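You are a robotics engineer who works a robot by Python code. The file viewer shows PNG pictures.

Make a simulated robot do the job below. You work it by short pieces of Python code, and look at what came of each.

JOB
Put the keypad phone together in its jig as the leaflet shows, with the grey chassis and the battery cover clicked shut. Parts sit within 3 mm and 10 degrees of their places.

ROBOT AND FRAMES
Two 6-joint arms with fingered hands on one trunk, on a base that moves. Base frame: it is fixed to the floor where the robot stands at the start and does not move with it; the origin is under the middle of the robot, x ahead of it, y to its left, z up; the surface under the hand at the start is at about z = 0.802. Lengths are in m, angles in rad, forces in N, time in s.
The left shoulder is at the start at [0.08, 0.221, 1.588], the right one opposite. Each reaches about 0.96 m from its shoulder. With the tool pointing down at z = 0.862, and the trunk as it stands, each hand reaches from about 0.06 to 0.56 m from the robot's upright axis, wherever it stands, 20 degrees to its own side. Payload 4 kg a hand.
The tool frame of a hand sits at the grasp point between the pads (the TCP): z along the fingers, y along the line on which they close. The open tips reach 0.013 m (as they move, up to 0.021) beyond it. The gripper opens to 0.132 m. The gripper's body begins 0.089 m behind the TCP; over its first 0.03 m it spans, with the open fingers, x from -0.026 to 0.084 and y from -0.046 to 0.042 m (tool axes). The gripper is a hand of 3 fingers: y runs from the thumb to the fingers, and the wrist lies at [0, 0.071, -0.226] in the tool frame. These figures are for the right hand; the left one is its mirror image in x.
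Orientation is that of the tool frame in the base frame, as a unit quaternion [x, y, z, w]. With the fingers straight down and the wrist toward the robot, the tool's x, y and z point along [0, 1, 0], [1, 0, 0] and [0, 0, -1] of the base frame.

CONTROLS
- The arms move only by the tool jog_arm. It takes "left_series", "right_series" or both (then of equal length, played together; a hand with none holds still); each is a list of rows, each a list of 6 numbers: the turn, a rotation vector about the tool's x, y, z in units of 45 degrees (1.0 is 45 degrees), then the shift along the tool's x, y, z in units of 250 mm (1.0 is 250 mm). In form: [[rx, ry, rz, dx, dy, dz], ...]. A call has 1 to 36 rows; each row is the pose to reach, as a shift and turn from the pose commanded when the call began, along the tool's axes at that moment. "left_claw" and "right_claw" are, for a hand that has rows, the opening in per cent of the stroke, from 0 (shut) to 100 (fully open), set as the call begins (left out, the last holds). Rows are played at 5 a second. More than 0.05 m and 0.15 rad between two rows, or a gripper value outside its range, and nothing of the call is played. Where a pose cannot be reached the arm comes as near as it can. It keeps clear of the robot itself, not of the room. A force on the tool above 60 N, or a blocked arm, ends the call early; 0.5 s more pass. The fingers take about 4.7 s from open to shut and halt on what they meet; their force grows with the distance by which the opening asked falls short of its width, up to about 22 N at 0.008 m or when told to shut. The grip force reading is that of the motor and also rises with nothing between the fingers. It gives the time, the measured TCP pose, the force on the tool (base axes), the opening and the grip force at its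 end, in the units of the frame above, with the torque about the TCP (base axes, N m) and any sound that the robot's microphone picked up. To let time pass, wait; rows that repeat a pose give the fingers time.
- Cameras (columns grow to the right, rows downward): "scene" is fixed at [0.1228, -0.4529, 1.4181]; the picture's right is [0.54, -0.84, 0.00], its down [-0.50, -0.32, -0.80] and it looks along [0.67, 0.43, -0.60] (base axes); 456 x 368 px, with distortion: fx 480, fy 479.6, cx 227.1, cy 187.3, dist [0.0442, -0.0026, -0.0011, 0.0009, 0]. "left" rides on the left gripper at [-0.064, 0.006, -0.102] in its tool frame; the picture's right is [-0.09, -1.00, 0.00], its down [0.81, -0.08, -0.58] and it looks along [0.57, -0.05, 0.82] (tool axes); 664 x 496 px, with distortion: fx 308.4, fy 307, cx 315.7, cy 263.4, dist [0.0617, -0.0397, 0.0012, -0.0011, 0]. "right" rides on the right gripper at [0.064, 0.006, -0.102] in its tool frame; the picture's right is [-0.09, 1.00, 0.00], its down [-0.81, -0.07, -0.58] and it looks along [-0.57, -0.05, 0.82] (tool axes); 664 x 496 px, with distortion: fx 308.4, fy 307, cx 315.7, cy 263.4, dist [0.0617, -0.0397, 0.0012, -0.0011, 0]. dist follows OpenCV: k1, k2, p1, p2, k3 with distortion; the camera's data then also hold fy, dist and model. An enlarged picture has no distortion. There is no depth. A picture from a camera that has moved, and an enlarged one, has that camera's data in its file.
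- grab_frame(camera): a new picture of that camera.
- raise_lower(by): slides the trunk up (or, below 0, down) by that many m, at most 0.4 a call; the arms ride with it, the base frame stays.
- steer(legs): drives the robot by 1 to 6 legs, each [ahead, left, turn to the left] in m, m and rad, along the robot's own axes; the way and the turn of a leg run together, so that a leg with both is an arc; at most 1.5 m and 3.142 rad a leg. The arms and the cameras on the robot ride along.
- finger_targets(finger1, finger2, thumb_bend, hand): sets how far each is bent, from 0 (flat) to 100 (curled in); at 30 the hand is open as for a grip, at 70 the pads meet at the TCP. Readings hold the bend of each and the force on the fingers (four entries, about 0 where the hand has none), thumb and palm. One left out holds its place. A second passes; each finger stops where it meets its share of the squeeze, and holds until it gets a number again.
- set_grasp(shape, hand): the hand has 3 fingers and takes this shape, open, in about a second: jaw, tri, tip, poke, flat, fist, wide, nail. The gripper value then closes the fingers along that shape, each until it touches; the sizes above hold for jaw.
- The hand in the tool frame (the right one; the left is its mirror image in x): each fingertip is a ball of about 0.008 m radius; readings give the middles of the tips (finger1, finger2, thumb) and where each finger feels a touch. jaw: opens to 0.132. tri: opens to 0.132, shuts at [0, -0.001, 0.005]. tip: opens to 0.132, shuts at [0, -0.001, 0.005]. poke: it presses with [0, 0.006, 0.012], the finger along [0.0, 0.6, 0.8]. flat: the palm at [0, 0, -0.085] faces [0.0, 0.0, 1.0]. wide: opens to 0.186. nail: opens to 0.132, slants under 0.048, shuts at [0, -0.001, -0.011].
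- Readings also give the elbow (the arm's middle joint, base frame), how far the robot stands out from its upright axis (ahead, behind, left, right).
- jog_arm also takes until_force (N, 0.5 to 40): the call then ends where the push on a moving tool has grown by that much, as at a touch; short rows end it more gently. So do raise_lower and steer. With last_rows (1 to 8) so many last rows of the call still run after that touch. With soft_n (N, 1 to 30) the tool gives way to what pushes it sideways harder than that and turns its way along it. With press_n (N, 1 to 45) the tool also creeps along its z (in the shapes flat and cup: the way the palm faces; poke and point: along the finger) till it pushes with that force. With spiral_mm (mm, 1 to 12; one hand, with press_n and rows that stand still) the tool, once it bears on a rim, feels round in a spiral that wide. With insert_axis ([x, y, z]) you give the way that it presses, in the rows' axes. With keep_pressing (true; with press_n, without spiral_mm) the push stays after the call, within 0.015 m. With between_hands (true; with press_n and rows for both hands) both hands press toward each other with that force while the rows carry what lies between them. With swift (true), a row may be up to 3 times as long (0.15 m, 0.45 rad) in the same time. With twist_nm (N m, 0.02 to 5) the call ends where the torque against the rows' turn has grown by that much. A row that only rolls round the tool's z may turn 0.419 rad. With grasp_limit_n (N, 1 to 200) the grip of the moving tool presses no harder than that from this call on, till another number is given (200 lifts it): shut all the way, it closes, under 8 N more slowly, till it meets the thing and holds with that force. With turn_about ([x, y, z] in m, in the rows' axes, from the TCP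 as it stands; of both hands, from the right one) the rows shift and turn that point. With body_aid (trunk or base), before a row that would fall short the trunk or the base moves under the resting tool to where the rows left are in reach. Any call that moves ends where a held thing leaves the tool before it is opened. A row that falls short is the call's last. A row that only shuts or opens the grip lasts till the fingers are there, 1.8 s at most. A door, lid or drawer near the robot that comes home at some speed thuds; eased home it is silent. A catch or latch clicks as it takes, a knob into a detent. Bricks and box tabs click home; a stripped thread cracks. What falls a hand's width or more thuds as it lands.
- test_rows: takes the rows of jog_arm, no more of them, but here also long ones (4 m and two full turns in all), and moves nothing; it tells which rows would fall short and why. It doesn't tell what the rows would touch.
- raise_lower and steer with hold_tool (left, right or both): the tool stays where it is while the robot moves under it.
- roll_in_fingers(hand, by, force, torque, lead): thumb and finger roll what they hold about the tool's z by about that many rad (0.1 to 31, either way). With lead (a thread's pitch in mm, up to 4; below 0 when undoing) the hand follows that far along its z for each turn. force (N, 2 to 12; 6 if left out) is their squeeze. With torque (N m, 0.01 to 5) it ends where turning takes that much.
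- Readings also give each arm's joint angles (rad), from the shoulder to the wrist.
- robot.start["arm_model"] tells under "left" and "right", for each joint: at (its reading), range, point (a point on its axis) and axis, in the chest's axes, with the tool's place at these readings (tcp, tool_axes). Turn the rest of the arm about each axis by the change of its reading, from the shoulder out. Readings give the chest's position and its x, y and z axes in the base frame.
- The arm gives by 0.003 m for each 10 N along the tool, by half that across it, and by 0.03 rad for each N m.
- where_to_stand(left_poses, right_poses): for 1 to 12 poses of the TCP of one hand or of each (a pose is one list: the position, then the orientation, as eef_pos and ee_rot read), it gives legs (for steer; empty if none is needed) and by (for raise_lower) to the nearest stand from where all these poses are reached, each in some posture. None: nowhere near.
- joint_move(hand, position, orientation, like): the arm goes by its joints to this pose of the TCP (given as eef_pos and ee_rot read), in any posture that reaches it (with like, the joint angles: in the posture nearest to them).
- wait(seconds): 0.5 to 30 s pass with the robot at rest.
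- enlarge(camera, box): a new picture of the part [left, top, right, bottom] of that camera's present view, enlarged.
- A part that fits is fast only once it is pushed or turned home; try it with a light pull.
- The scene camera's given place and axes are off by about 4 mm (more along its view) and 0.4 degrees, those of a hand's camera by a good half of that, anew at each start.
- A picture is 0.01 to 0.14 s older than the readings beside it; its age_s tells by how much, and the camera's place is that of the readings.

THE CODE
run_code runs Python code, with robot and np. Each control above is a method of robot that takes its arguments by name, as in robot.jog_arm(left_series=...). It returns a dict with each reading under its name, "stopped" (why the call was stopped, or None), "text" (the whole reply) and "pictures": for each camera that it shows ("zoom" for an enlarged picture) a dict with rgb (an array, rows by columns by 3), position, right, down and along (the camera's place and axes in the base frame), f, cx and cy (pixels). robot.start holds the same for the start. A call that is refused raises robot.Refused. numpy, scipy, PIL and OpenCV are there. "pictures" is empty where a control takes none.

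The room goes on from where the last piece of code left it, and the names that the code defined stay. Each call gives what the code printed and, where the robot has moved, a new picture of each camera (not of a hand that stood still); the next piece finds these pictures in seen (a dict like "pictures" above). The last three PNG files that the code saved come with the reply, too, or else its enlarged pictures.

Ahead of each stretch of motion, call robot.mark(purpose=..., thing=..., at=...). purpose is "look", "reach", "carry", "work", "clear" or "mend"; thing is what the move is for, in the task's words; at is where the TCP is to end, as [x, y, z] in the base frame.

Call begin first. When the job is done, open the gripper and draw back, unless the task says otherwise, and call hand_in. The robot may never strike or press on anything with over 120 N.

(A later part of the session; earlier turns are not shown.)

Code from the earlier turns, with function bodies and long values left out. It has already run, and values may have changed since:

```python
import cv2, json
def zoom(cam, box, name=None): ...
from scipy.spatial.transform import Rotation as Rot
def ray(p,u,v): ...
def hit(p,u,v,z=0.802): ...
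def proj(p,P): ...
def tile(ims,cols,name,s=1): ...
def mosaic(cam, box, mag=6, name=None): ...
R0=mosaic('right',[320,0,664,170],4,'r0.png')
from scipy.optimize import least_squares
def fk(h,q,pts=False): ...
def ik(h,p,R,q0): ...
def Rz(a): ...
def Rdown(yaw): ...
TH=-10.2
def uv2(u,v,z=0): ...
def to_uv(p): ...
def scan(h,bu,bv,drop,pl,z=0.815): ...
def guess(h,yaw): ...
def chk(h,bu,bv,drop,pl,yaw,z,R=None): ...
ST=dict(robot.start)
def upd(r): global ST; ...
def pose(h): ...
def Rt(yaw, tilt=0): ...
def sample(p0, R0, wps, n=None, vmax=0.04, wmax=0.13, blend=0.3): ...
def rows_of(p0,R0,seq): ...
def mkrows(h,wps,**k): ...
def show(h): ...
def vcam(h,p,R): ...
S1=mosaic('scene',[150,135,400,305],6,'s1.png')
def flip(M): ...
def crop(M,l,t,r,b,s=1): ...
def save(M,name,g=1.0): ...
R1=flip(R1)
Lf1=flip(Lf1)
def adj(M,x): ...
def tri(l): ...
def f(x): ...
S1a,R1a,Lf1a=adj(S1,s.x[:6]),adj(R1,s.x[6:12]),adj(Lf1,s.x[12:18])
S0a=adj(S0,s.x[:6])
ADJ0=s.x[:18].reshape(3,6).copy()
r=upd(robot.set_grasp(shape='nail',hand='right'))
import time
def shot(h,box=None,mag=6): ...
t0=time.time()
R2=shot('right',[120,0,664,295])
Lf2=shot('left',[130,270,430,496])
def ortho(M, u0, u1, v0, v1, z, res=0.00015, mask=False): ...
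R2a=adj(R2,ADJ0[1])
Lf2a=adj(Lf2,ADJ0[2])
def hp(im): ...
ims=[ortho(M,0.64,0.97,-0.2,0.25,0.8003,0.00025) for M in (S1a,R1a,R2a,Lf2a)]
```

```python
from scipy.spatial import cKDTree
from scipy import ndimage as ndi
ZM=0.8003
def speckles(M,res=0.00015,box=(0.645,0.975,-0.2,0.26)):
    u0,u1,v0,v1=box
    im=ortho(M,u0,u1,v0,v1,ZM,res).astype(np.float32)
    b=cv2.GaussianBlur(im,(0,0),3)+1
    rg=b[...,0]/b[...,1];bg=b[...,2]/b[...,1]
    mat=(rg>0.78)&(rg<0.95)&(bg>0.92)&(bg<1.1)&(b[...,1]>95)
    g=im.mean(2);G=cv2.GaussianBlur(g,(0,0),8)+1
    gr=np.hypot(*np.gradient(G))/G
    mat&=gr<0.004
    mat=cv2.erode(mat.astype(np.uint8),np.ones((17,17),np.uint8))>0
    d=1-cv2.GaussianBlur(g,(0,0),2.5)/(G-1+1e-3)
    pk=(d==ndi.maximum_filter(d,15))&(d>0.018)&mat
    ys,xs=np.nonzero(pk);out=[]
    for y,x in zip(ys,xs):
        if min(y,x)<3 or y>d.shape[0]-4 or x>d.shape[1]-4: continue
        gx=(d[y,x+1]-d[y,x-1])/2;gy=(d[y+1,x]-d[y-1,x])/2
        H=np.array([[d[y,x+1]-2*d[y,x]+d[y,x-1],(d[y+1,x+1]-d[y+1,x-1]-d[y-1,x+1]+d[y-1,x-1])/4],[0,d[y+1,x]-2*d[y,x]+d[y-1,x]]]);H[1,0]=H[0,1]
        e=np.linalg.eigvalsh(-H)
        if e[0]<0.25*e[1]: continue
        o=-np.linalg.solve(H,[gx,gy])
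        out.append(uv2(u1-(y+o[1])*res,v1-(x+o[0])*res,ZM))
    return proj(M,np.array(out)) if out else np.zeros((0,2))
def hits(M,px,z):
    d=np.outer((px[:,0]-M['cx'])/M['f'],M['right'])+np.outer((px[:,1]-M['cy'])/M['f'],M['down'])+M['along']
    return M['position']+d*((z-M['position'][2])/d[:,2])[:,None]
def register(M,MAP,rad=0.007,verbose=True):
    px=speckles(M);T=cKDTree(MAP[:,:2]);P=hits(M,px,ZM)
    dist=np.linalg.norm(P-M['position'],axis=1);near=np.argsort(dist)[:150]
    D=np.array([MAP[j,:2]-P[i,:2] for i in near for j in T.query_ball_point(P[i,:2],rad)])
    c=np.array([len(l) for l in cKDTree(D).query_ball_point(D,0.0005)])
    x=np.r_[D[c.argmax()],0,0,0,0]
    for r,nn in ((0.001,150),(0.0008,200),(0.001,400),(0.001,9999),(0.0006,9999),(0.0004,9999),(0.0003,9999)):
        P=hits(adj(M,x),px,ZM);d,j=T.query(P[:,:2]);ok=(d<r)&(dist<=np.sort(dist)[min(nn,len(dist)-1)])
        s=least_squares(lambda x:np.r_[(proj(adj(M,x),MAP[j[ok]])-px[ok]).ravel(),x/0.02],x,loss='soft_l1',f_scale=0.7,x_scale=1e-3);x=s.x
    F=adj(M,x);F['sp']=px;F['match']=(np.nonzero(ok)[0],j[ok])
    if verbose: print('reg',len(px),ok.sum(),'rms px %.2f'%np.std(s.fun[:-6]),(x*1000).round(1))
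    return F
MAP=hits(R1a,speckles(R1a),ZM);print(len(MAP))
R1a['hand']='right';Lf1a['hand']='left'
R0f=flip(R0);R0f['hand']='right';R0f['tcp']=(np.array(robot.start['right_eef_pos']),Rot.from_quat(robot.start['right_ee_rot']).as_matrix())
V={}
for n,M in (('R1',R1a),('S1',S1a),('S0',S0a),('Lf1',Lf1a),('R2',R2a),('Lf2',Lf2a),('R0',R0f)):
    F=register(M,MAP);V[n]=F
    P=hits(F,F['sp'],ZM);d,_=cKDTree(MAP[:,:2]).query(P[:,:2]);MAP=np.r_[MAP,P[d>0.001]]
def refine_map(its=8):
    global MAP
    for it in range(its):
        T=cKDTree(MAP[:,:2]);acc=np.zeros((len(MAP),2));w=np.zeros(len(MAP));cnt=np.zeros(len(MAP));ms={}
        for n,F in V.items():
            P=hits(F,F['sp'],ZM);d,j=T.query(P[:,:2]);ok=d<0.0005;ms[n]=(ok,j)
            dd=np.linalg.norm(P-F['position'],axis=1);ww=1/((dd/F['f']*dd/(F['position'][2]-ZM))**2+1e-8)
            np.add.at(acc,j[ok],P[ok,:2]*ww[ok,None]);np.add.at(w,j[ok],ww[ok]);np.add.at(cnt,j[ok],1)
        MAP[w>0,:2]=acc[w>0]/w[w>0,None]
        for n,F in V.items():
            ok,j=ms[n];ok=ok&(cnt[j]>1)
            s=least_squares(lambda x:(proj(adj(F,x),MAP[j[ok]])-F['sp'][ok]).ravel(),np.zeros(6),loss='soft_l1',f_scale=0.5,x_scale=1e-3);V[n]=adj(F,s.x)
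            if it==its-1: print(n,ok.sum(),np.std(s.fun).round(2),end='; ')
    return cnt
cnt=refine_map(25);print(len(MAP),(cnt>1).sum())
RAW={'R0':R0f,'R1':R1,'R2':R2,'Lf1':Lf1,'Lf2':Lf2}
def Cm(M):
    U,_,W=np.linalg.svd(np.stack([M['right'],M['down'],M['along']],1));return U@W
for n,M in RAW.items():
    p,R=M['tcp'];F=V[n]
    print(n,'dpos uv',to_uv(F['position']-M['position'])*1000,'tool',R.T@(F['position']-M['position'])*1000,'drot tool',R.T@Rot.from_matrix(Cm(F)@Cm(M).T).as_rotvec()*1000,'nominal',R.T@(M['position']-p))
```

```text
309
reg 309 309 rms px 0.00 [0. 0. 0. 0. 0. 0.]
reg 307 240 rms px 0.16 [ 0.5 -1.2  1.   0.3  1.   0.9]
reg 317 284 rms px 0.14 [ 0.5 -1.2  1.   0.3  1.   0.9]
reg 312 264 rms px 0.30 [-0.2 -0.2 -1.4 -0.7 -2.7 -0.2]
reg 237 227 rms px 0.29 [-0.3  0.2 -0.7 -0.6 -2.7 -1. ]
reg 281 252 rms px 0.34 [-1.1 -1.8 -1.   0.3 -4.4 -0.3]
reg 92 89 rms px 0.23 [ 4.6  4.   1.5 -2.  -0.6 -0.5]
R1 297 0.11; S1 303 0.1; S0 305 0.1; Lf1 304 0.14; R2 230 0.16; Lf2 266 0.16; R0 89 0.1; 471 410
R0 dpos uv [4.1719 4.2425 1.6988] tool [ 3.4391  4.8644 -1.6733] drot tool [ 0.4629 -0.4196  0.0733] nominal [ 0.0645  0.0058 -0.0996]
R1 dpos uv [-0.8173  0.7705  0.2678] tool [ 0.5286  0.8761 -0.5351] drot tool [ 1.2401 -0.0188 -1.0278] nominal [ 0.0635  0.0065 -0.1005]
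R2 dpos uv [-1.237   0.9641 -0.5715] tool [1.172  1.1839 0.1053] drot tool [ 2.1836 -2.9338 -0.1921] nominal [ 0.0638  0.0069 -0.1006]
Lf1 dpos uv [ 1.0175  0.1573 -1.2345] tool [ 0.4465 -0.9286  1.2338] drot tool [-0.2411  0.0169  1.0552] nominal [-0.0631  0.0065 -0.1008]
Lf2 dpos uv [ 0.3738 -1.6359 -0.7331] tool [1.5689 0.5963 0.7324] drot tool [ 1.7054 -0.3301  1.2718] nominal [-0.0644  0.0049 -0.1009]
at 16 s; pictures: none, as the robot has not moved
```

```python
NOM={}
for h,ns in (('right',['R0','R1','R2']),('left',['Lf1','Lf2'])):
    NOM[h]=(np.mean([RAW[n]['tcp'][1].T@(RAW[n]['position']-RAW[n]['tcp'][0]) for n in ns],0),Rot.from_matrix([RAW[n]['tcp'][1].T@Cm(RAW[n]) for n in ns]).mean().as_matrix())
PIV=uv2(0.75,0.02,ZM)
def fit_he(extra=None,verbose=True):
    def f(x):
        Rw=Rot.from_rotvec(x[3:6]).as_matrix();sc=1+x[6]
        W=lambda p:PIV+sc*Rw@(p-PIV)+x[:3]
        r=[x[3:5]/0.0003,[(W(PIV)[2]-0.802)/0.0005],x[7:10]/0.003,x[10:13]/0.004,x[13:16]/0.003,x[16:19]/0.004]
        r+=[(W(V['S1']['position'])-S1['position'])/0.005,Rot.from_matrix(Rw@Cm(V['S1'])@Cm(S1).T).as_rotvec()/0.007]
        for n,M in RAW.items():
            h=V[n]['hand'];e=x[7:13] if h=='right' else x[13:19];R=M['tcp'][1]
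            r.append((W(V[n]['position'])-M['position']-R@e[:3])/0.0005)
            r.append((Rot.from_matrix(Rw@Cm(V[n])@Cm(M).T).as_rotvec()-R@e[3:])/0.0015)
        return np.concatenate(r)
    s=least_squares(f,np.zeros(19),x_scale=1e-3)
    if verbose:
        sd=np.sqrt(np.diag(np.linalg.inv(s.jac.T@s.jac)))
        print('world',(s.x[:7]*1e3).round(1),'\nR',(s.x[7:13]*1e3).round(1),'\nL',(s.x[13:]*1e3).round(1),'\nsd',(sd*1e3).round(1));print(s.fun[15:].reshape(-1,6).round(1))
    return s.x
HE=fit_he()
print(NOM)
def around(M,P,size,s=1):
    c=proj(M,P)[0];return crop(M,c[0]-size[0]/2,c[1]-size[1]/2,c[0]+size[0]/2,c[1]+size[1]/2,s)
cR=around(V['R2'],uv2(0.735,0.024,0.818),(1100,1200),1.3);save(cR,'c1.png',0.7)
cL=around(V['Lf1'],uv2(0.743,0.024,0.818),(620,380),2.6);save(cL,'c2.png',0.7)
cS=around(V['S1'],uv2(0.743,0.024,0.818),(420,300),3.6);save(cS,'c3.png',0.7)
```

```text
world [-3.8  0.2  1.6  0.   0.  -0.  -1.8] 
R [ 3.8  1.2 -2.6  1.2 -1.  -0.3] 
L [ 0.1  3.4 -0.2  0.7 -0.2  1.1] 
sd [0.6 0.6 0.5 0.3 0.3 2.1 3.2 0.4 0.4 1.  1.  0.9 2.1 1.6 1.4 1.  1.1 1.1 2.2]
[[-0.2 -1.2  0.2 -0.5  0.1  0.2]
 [ 0.1  0.2  0.4  0.4 -0.5 -0.3]
 [ 0.5 -0.3  0.6 -0.1  0.7  0.4]
 [-0.4  0.2 -0.8 -0.6 -1.2 -0.2]
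 [ 0.9  1.6 -0.6 -0.3  0.5  0. ]
 [-1.1 -1.7  0.6  0.4 -0.6 -0.1]]
{'right': (array([ 0.0639,  0.0064, -0.1002]), array([[ 0.0935,  0.8148, -0.5722],
       [-0.9956,  0.0762, -0.0541],
       [-0.0005,  0.5748,  0.8183]])), 'left': (array([-0.0638,  0.0057, -0.1008]), array([[ 0.0917, -0.8145,  0.5729],
       [ 0.9958,  0.0745, -0.0535],
       [ 0.0009,  0.5754,  0.8179]]))}
at 16 s; pictures: c1.png, c2.png, c3.png
```

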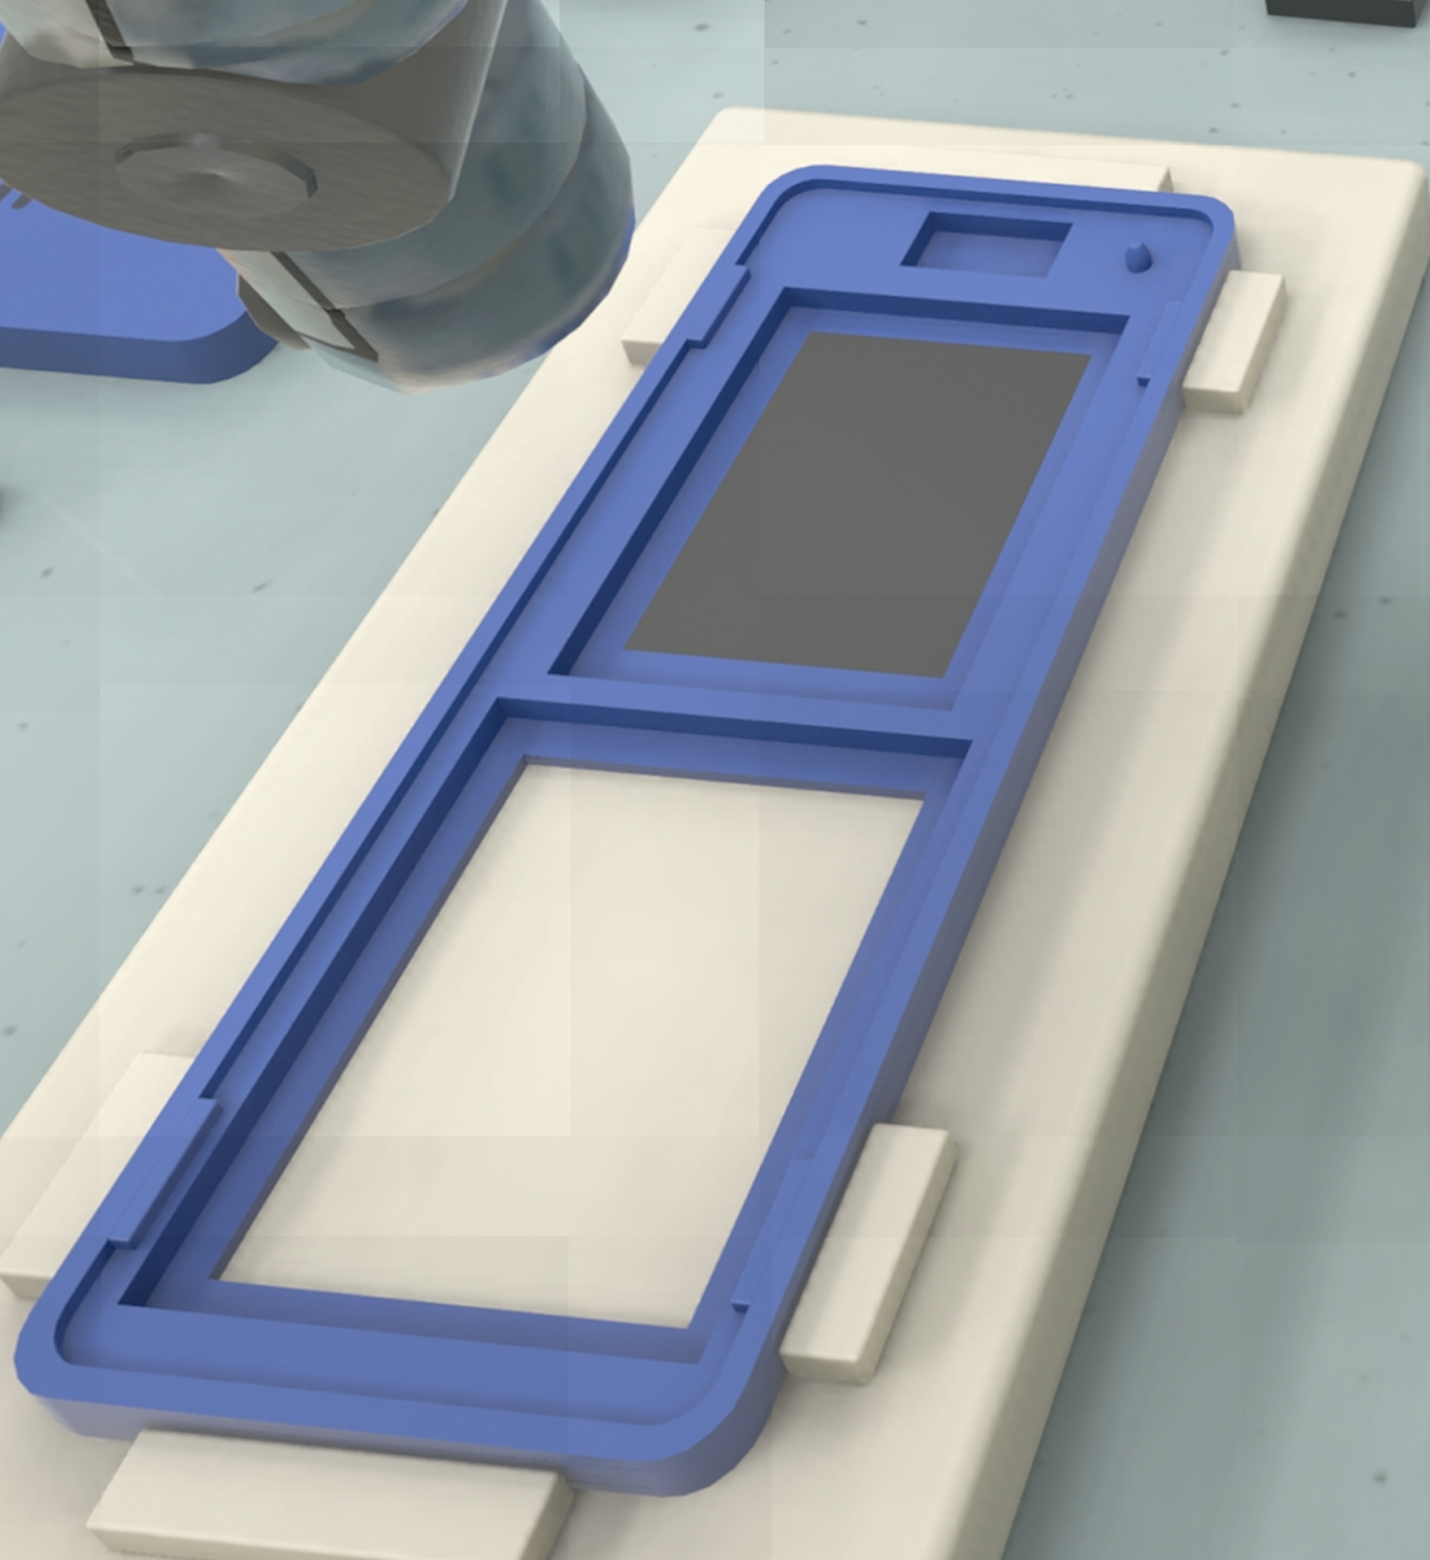

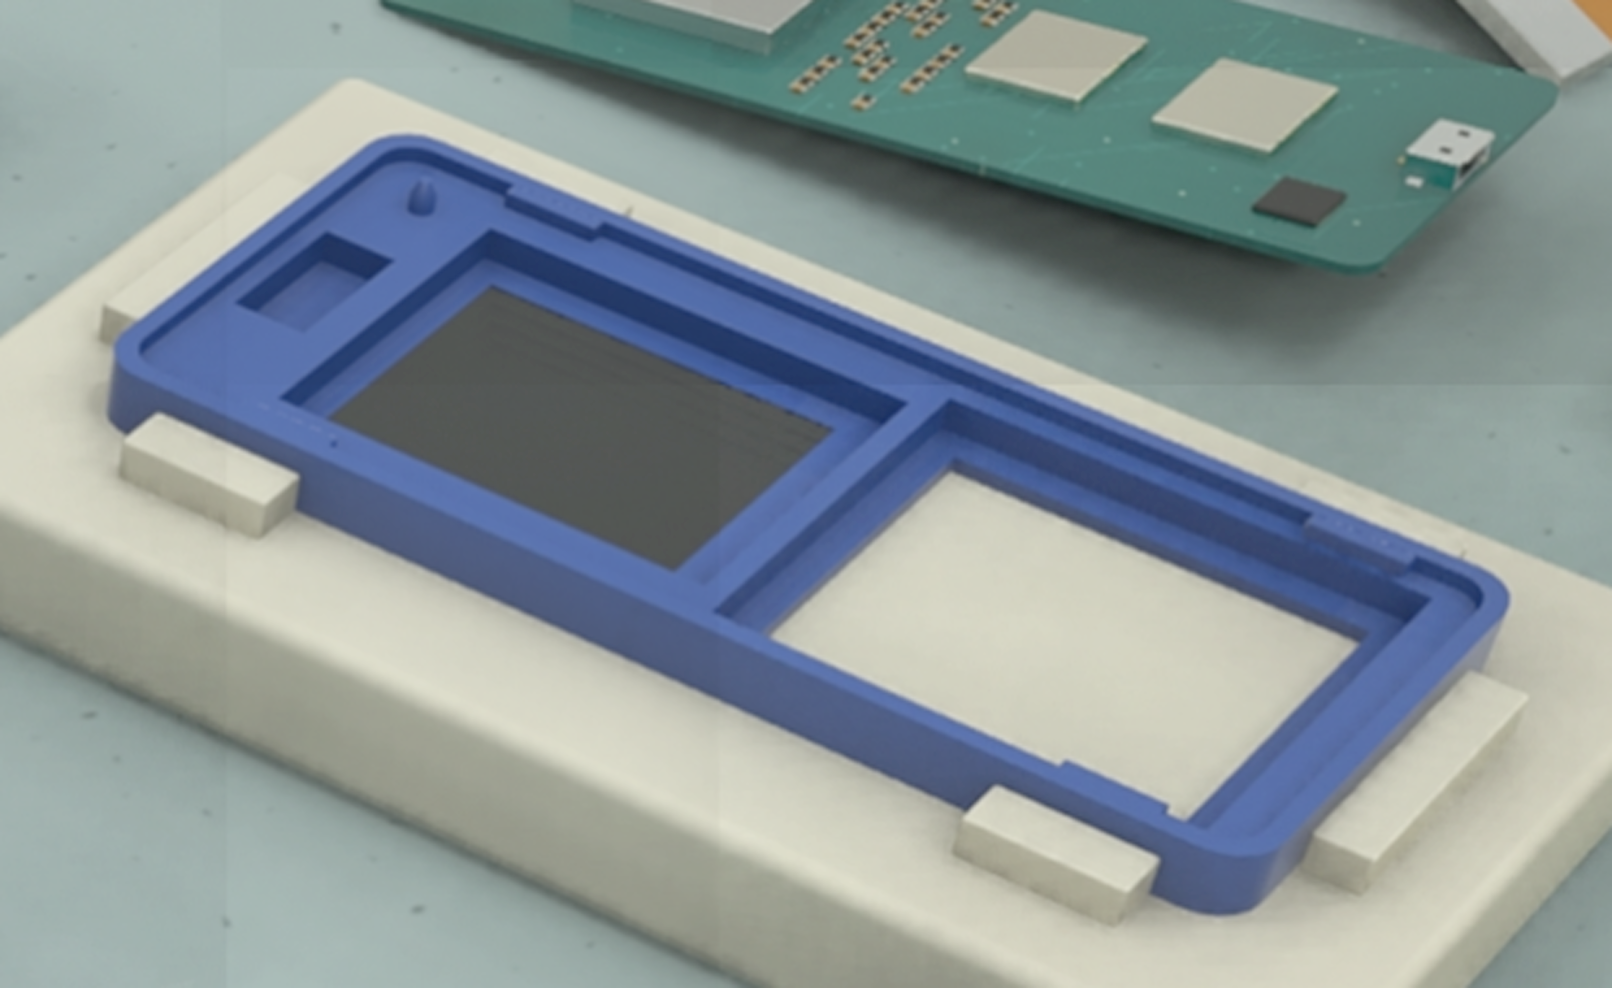

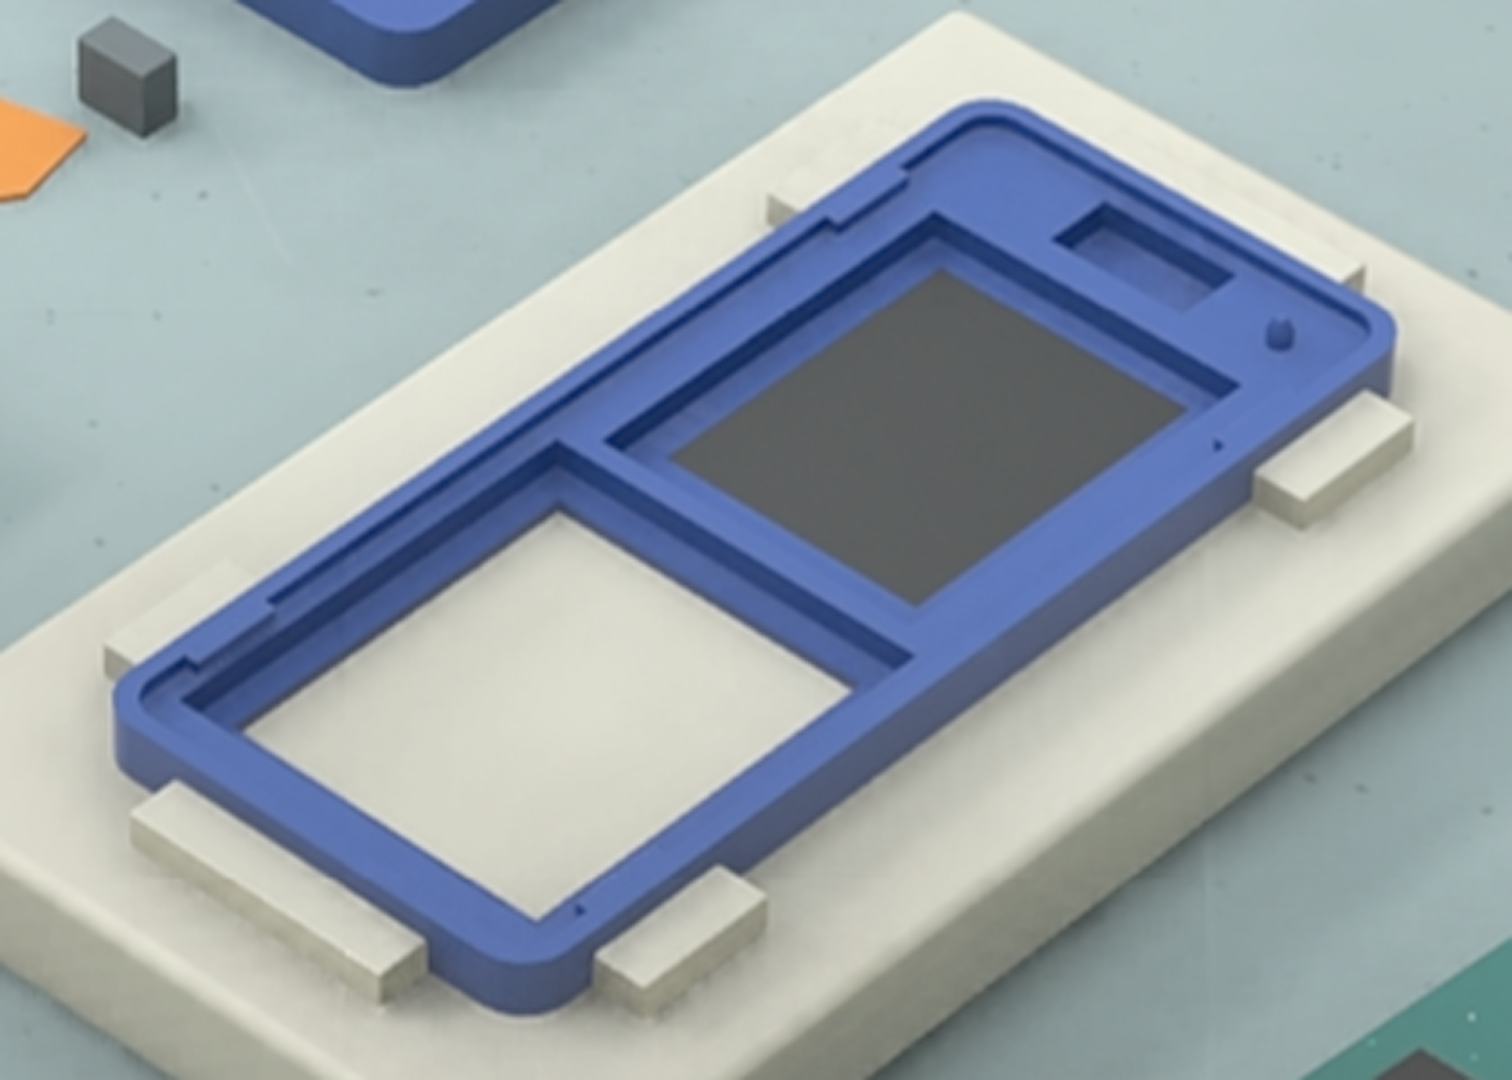

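```python
def apply_world(x,others=()):
    global MAP,ZM,PIV
    Rw=Rot.from_rotvec([0,0,x[5]]).as_matrix();sc=1+x[6];piv=PIV.copy()
    W=lambda p:piv+sc*(p-piv)@Rw.T+x[:3]
    MAP=W(MAP);ZM=float(MAP[0,2]);PIV=W(PIV)
    for F in list(V.values())+list(others):
        F['position']=W(F['position'])
        for k in('right','down','along'):F[k]=Rw@F[k]
x=HE.copy();x[2]=0.802-ZM
apply_world(x,[cR,cL,cS]);print(ZM)
HE=fit_he(verbose=False)
def T(name,*l):
    P=tri(l);print(name,(to_uv(P)*1000).round(2),'res',[np.linalg.norm(proj(M,P)[0]-o).round(1) for M,o in l]);return P
G={}
for n,a,b,c in [('dp_tl',(785,287),(282,398),(935,212)),('dp_tr',(1131,316),(492,229),(1240,385)),('dp_bl',(548,672),None,(603,441)),('dp_br',(951,709),(908,403),None),
 ('kp_tl',(498,698),(714,611),(559,440)),('kp_tr',(973,741),(948,400),(914,658)),('kp_bl',(117,1303),None,(180,701)),('kp_br',(698,1363),(1432,598),None),
 ('ep_tl',(930,212),(236,302),(1107,204)),('ep_tr',(1073,223),(328,233),(1235,275)),('ep_bl',(900,265),(303,331),(1053,239)),('ep_br',(1048,277),(394,261),(1183,311)),
 ('w_tl',(809,332),(329,417),(941,269)),('w_tr',(1092,355),(492,287),(1188,408)),('w_bl',(624,649),(674,572),(669,458)),('w_br',(943,677),(833,430),(917,607)),
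 ('pin',(1137,243),(423,179),(1281,317)),('lipL1',(687,340),(331,440),(828,217)),('lipL2',(108,1241),(1165,810),(186,655)),('kh_tl',(525,755),(768,634),(558,505)),('kh_tr',(927,792),(951,460),(856,688))]:
    G[n]=T(n,*[(M,o) for M,o in ((cR,a),(cL,b),(cS,c)) if o])
Pd=uv2(0.741,-0.137,0.812)
dv=[around(V['R2'],Pd,(560,560),1.5),around(V['R0'],Pd,(400,400),2.1),around(V['S1'],Pd,(240,240),3.5),around(V['Lf1'],Pd,(240,240),3.5)]
tile([d['rgb'] for d in dv],2,'d.png')
```

```text
0.802
dp_tl [784.72  42.12 820.63] res [np.float64(1.0), np.float64(0.9), np.float64(0.3)]
dp_tr [784.59   5.58 820.6 ] res [np.float64(1.5), np.float64(0.7), np.float64(1.4)]
dp_bl [739.71  42.79 820.1 ] res [np.float64(0.4), np.float64(0.3)]
dp_br [739.12   5.92 820.54] res [np.float64(0.8), np.float64(0.7)]
kp_tl [736.56  45.38 820.6 ] res [np.float64(1.0), np.float64(0.5), np.float64(1.1)]
kp_tr [736.43   2.95 820.32] res [np.float64(1.1), np.float64(1.0), np.float64(1.9)]
kp_bl [688.06  45.86 820.36] res [np.float64(1.5), np.float64(1.0)]
kp_br [687.74   3.18 820.58] res [np.float64(0.1), np.float64(0.0)]
ep_tl [796.77  31.59 820.5 ] res [np.float64(1.4), np.float64(0.7), np.float64(1.9)]
ep_tr [796.61  16.04 820.56] res [np.float64(1.5), np.float64(1.3), np.float64(0.7)]
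ep_bl [789.14  31.7  820.57] res [np.float64(0.9), np.float64(0.3), np.float64(0.8)]
ep_br [789.08  16.03 820.54] res [np.float64(1.5), np.float64(1.4), np.float64(2.3)]
w_tl [781.34  38.45 818.07] res [np.float64(1.6), np.float64(1.0), np.float64(2.0)]
w_tr [781.73   9.18 817.49] res [np.float64(1.5), np.float64(1.7), np.float64(1.6)]
w_bl [743.99  38.68 817.85] res [np.float64(0.8), np.float64(0.4), np.float64(0.9)]
w_br [744.2    9.34 817.4 ] res [np.float64(0.0), np.float64(0.2), np.float64(0.1)]
pin [792.02   7.02 823.46] res [np.float64(1.0), np.float64(0.9), np.float64(1.6)]
lipL1 [775.86  47.57 822.3 ] res [np.float64(1.9), np.float64(2.7), np.float64(1.1)]
lipL2 [691.2   48.06 822.28] res [np.float64(0.6), np.float64(0.3), np.float64(0.1)]
kh_tl [732.63  41.63 817.95] res [np.float64(4.5), np.float64(1.1), np.float64(3.2)]
kh_tr [733.16   6.44 817.07] res [np.float64(2.8), np.float64(2.7), np.float64(5.0)]
at 16 s; pictures: d.png
```

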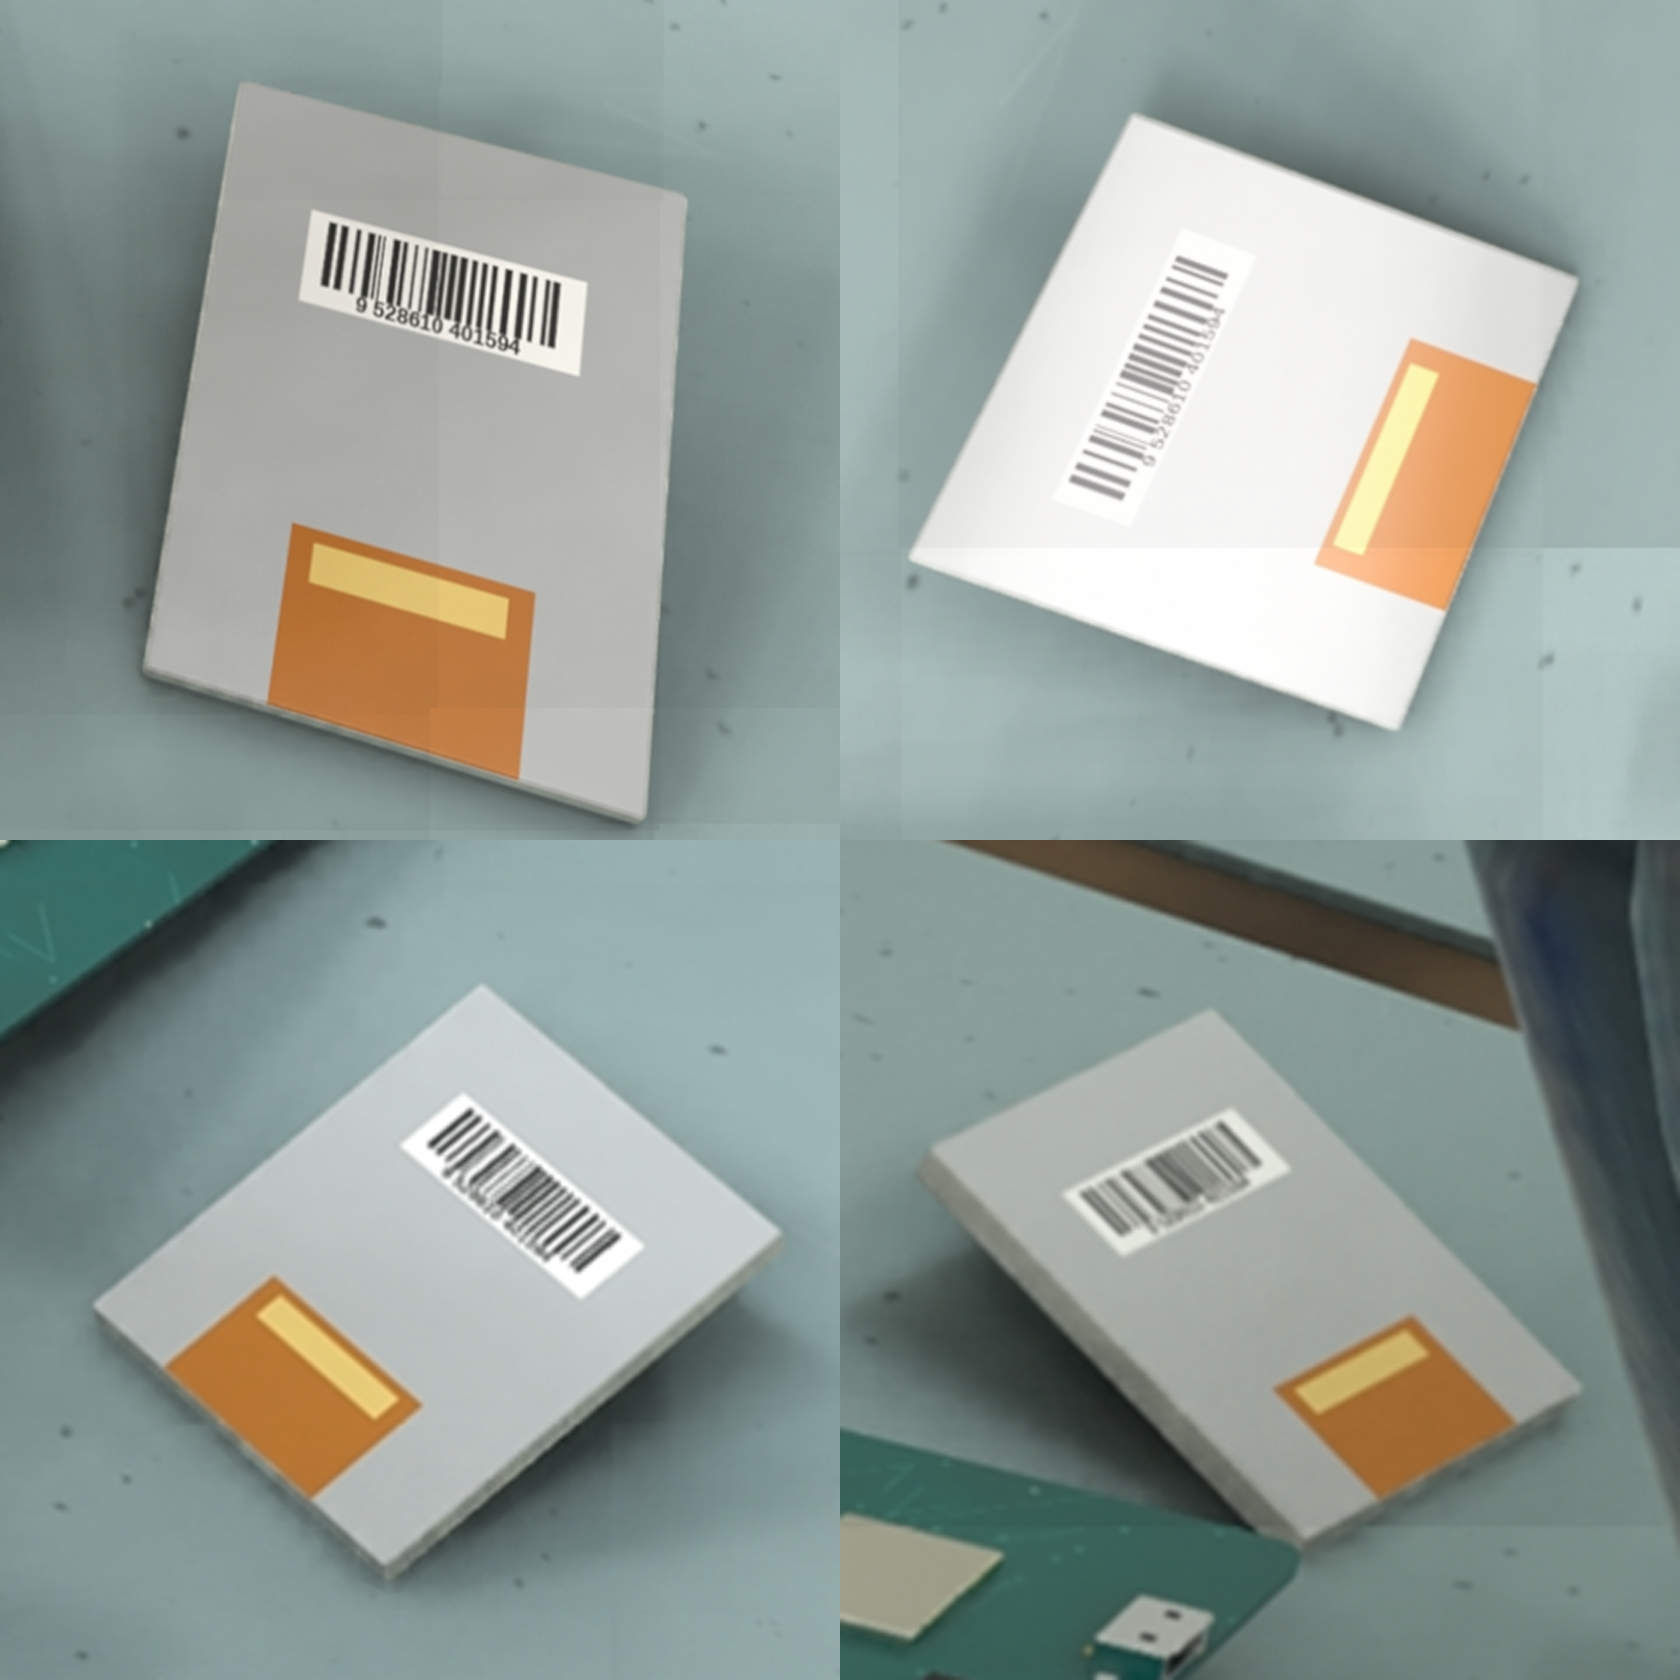

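```python
def tiled(views,cols,pts):
    h=max(v['rgb'].shape[0] for v in views);w=max(v['rgb'].shape[1] for v in views)
    return [(views[int(y//h)*cols+int(x//w)],(x%w,y%h)) for x,y in pts]
D={}
for n,l in {'tl':[(240,81),(1399,732),(482,983),(930,1149)],'tr':[(688,195),(907,559),(783,1232),(1213,1008)],'bl':[(143,666),(1580,278),(93,1304),(1309,1540)],'br':[(647,818),(1133,113),(388,1567),(1582,1387)],
 'o1':[(292,523),(1314,563),(274,1275),(1273,1389)],'o2':[(536,592),(1411,338),(424,1405),(1414,1313)],'o3':[(519,778),(1537,383),(313,1499),(1518,1422)],'o4':[(267,703),(1446,611),(164,1366),(1381,1500)],
 'l1':[(312,210),(1131,526),(464,1092),(1061,1193)],'l2':[(588,282),(1052,498),(645,1246),(1232,1107)],'l3':[(580,377),(1183,228),(583,1300),(1293,1168)],'l4':[(299,300),(1257,255),(400,1144),(1123,1256)]}.items():
    D[n]=T(n,*tiled(dv,2,l))
def rect_frame(D):
    c=np.mean([D[k] for k in('tl','tr','bl','br')],0)
    a=(D['tl']+D['tr']-D['bl']-D['br'])/2;b=(D['tl']+D['bl']-D['tr']-D['br'])/2
    L,W=np.linalg.norm(a),np.linalg.norm(b);a/=L;b/=W
    U,_,Wt=np.linalg.svd(np.stack([a,b,np.cross(a,b)],1));R=U@Wt
    print('centre',to_uv(c)*1000,'L,W',round(L*1000,2),round(W*1000,2),'ypr',Rot.from_matrix(Rz(-TH)@R).as_euler('ZYX',degrees=True).round(2))
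    return c,R,{k:R.T@(v-c) for k,v in D.items()}
cD,RDp,mD=rect_frame(D)
print({k:(v*1000).round(2).tolist() for k,v in mD.items()})
# tool attitude for a pinch across the part's width, camera toward the robot
Rg=RDp@Rdown(90);pg=cD+RDp[:,2]*0.040
rr=mkrows('right',[(pg,Rg)],n=12)
print(robot.test_rows(right_series=rr)['text'])
robot.mark(purpose='reach',thing='display',at=(cD+RDp[:,2]*0.008).tolist())
r=upd(robot.jog_arm(right_series=rr,right_claw=100*0.046/0.132));show('right');print(ST['right_fingertips'],ST['right_bend'])
```

```text
tl [ 749.76 -120.87  823.84] res [np.float64(130.6), np.float64(363.2), np.float64(144.3), np.float64(192.3)]
tr [ 757.55 -147.58  823.06] res [np.float64(142.2), np.float64(347.3), np.float64(162.9), np.float64(34.6)]
bl [ 722.66 -127.16  803.55] res [np.float64(164.4), np.float64(322.3), np.float64(128.5), np.float64(89.0)]
br [ 729.24 -154.13  804.92] res [np.float64(173.9), np.float64(347.1), np.float64(134.0), np.float64(142.0)]
o1 [ 734.16 -127.03  808.4 ] res [np.float64(0.9), np.float64(0.6), np.float64(1.4), np.float64(1.0)]
o2 [ 730.41 -144.64  808.52] res [np.float64(0.7), np.float64(1.2), np.float64(1.9), np.float64(1.1)]
o3 [ 718.88 -142.24  804.56] res [np.float64(1.5), np.float64(0.8), np.float64(1.5), np.float64(1.1)]
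o4 [ 722.51 -124.57  804.6 ] res [np.float64(1.2), np.float64(0.1), np.float64(2.3), np.float64(3.1)]
l1 [ 753.91 -129.23  816.06] res [np.float64(20.9), np.float64(60.0), np.float64(24.5), np.float64(27.3)]
l2 [ 751.53 -143.82  818.12] res [np.float64(87.9), np.float64(205.8), np.float64(95.1), np.float64(26.4)]
l3 [ 747.26 -150.27  813.07] res [np.float64(24.8), np.float64(56.1), np.float64(20.6), np.float64(26.0)]
l4 [ 748.82 -135.31  812.4 ] res [np.float64(89.9), np.float64(199.9), np.float64(82.7), np.float64(46.6)]
centre [ 739.804  -137.4371  813.8425] L,W 34.32 27.79 ypr [ 14.22 -34.06  -0.07]
{'tl': [16.96, 13.61, 0.62], 'tr': [17.35, -14.19, -0.62], 'bl': [-17.44, 14.18, -0.62], 'br': [-16.88, -13.59, 0.62], 'o1': [-5.46, 11.48, -2.86], 'o2': [-11.99, -4.68, 1.68], 'o3': [-22.97, 0.48, 4.33], 'o4': [-16.44, 16.73, -0.02], 'l1': [14.24, 4.5, -6.94], 'l2': [10.51, -9.06, -1.95], 'l3': [2.94, -14.27, -2.94], 'l4': [6.87, -0.15, -6.38]}
every row is in reach
right fingertips at the last pose, as now bent (base frame): [[0.669, -0.194, 0.835], [0.689, -0.193, 0.848], [0.688, -0.342, 0.843]]
right t 19.1 uvz [ 0.7167 -0.1432  0.8477] yaw 104.15 zaxis [ 0.5403  0.1362 -0.8304] F [0.0, 0.3, 0.8] T [0.02, -0.02, 0.0] w 0.0456 gf 0.0 [0.1, 0.1, 0.0, 0.0, 0.0, 0.1] stopped None
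[[0.0126, 0.0303, -0.0113], [-0.0117, 0.0302, -0.0112], [0.0002, -0.0318, -0.0118]] [60.0, 60.0, 48.0]
at 19 s; pictures: scene, right
```

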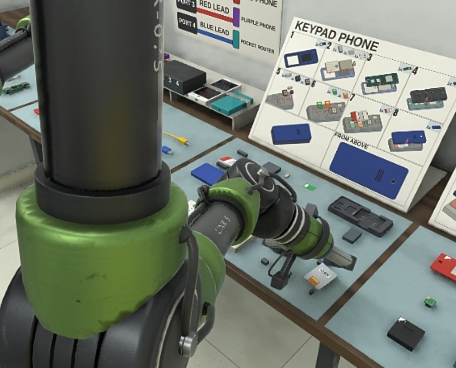

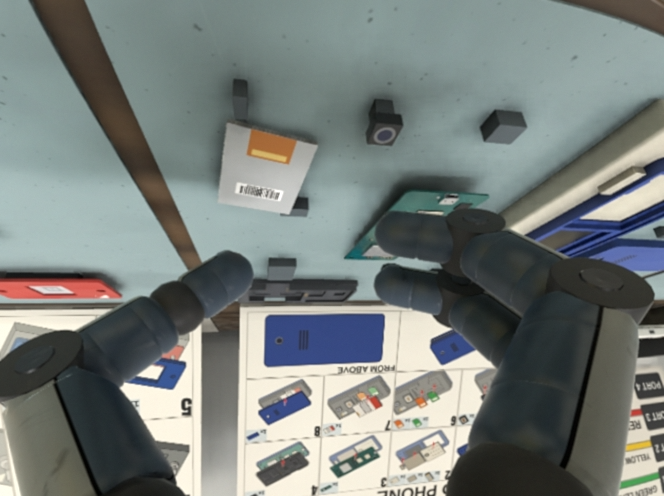

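```python
def T(name,*l):
    P=tri(l);res=[float(np.linalg.norm(proj(M,P)[0]-o).round(1)) for M,o in l]
    print(name,(to_uv(P)*1000).round(2),'res',res,'  <<<< BAD' if max(res)>8 else '');return P
for n,l in {'tl':[(240,81),(907,559),(482,983),(930,1149)],'tr':[(688,195),(1133,113),(783,1232),(1213,1008)],'bl':[(143,666),(1399,732),(93,1304),(1309,1540)],'br':[(647,818),(1580,278),(388,1567),(1582,1387)],
 'l1':[(312,210),(1052,498),(464,1092),(1061,1193)],'l2':[(588,282),(1183,228),(645,1246),(1232,1107)],'l3':[(580,377),(1257,255),(583,1300),(1293,1168)],'l4':[(299,300),(1131,526),(400,1144),(1123,1256)]}.items():
    D[n]=T(n,*tiled(dv,2,l))
cD,RDp,mD=rect_frame(D)
print({k:(v*1000).round(2).tolist() for k,v in mD.items()})
def predicted(M):
    h=M['hand'];e=HE[7:13] if h=='right' else HE[13:19];R=M['tcp'][1]
    return adj(M,np.r_[R@e[:3]-HE[:3],R@e[3:]])
def look(name,h,box=None,mag=4,keep=True):
    M=shot(h,box,mag);F=register(predicted(M),MAP,rad=0.004);V[name]=F
    if keep: RAW[name]=M
    return F
def scene(box,mag=6):
    M=mosaic('scene',box,mag)
    for k in('position','right','down','along'):M[k]=V['S1'][k]
    return M
R3=look('R3','right',[100,0,664,360],3)
save(R3,'r3.png',0.7)
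S3=scene([290,230,370,300]);save(crop(S3,0,0,999,999,3),'s3.png',0.7)
```

```text
tl [ 766.07 -124.6   818.04] res [0.8, 0.8, 1.3, 1.5] 
tr [ 758.53 -159.65  818.19] res [0.7, 1.0, 1.2, 1.3] 
bl [ 724.41 -115.79  804.4 ] res [2.9, 1.3, 3.0, 2.4] 
br [ 717.11 -150.95  804.33] res [0.4, 1.8, 1.5, 0.6] 
l1 [ 756.3  -129.82  815.58] res [1.9, 0.6, 2.2, 0.4] 
l2 [ 751.75 -151.02  815.6 ] res [0.3, 0.7, 1.1, 0.2] 
l3 [ 745.03 -149.66  813.37] res [1.2, 1.0, 2.1, 0.9] 
l4 [ 749.5  -128.38  813.43] res [0.5, 0.8, 1.9, 1.2] 
centre [ 741.5325 -137.7465  811.2398] L,W 44.62 35.88 ypr [-11.91 -17.95  -0.07]
{'tl': [22.36, 17.93, -0.07], 'tr': [22.27, -17.92, 0.07], 'bl': [-22.35, 17.95, 0.07], 'br': [-22.27, -17.95, -0.07], 'o1': [-9.84, 8.96, 0.22], 'o2': [-9.84, -9.04, 0.32], 'o3': [-22.26, -9.06, 0.18], 'o4': [-22.34, 8.97, 0.27], 'l1': [13.53, 10.8, 0.2], 'l2': [13.46, -10.88, 0.21], 'l3': [6.24, -10.93, 0.2], 'l4': [6.25, 10.81, 0.29]}
reg 94 85 rms px 0.21 [0.7 1.6 0.1 0.8 1.  0.2]
at 19 s; pictures: r3.png, s3.png
```

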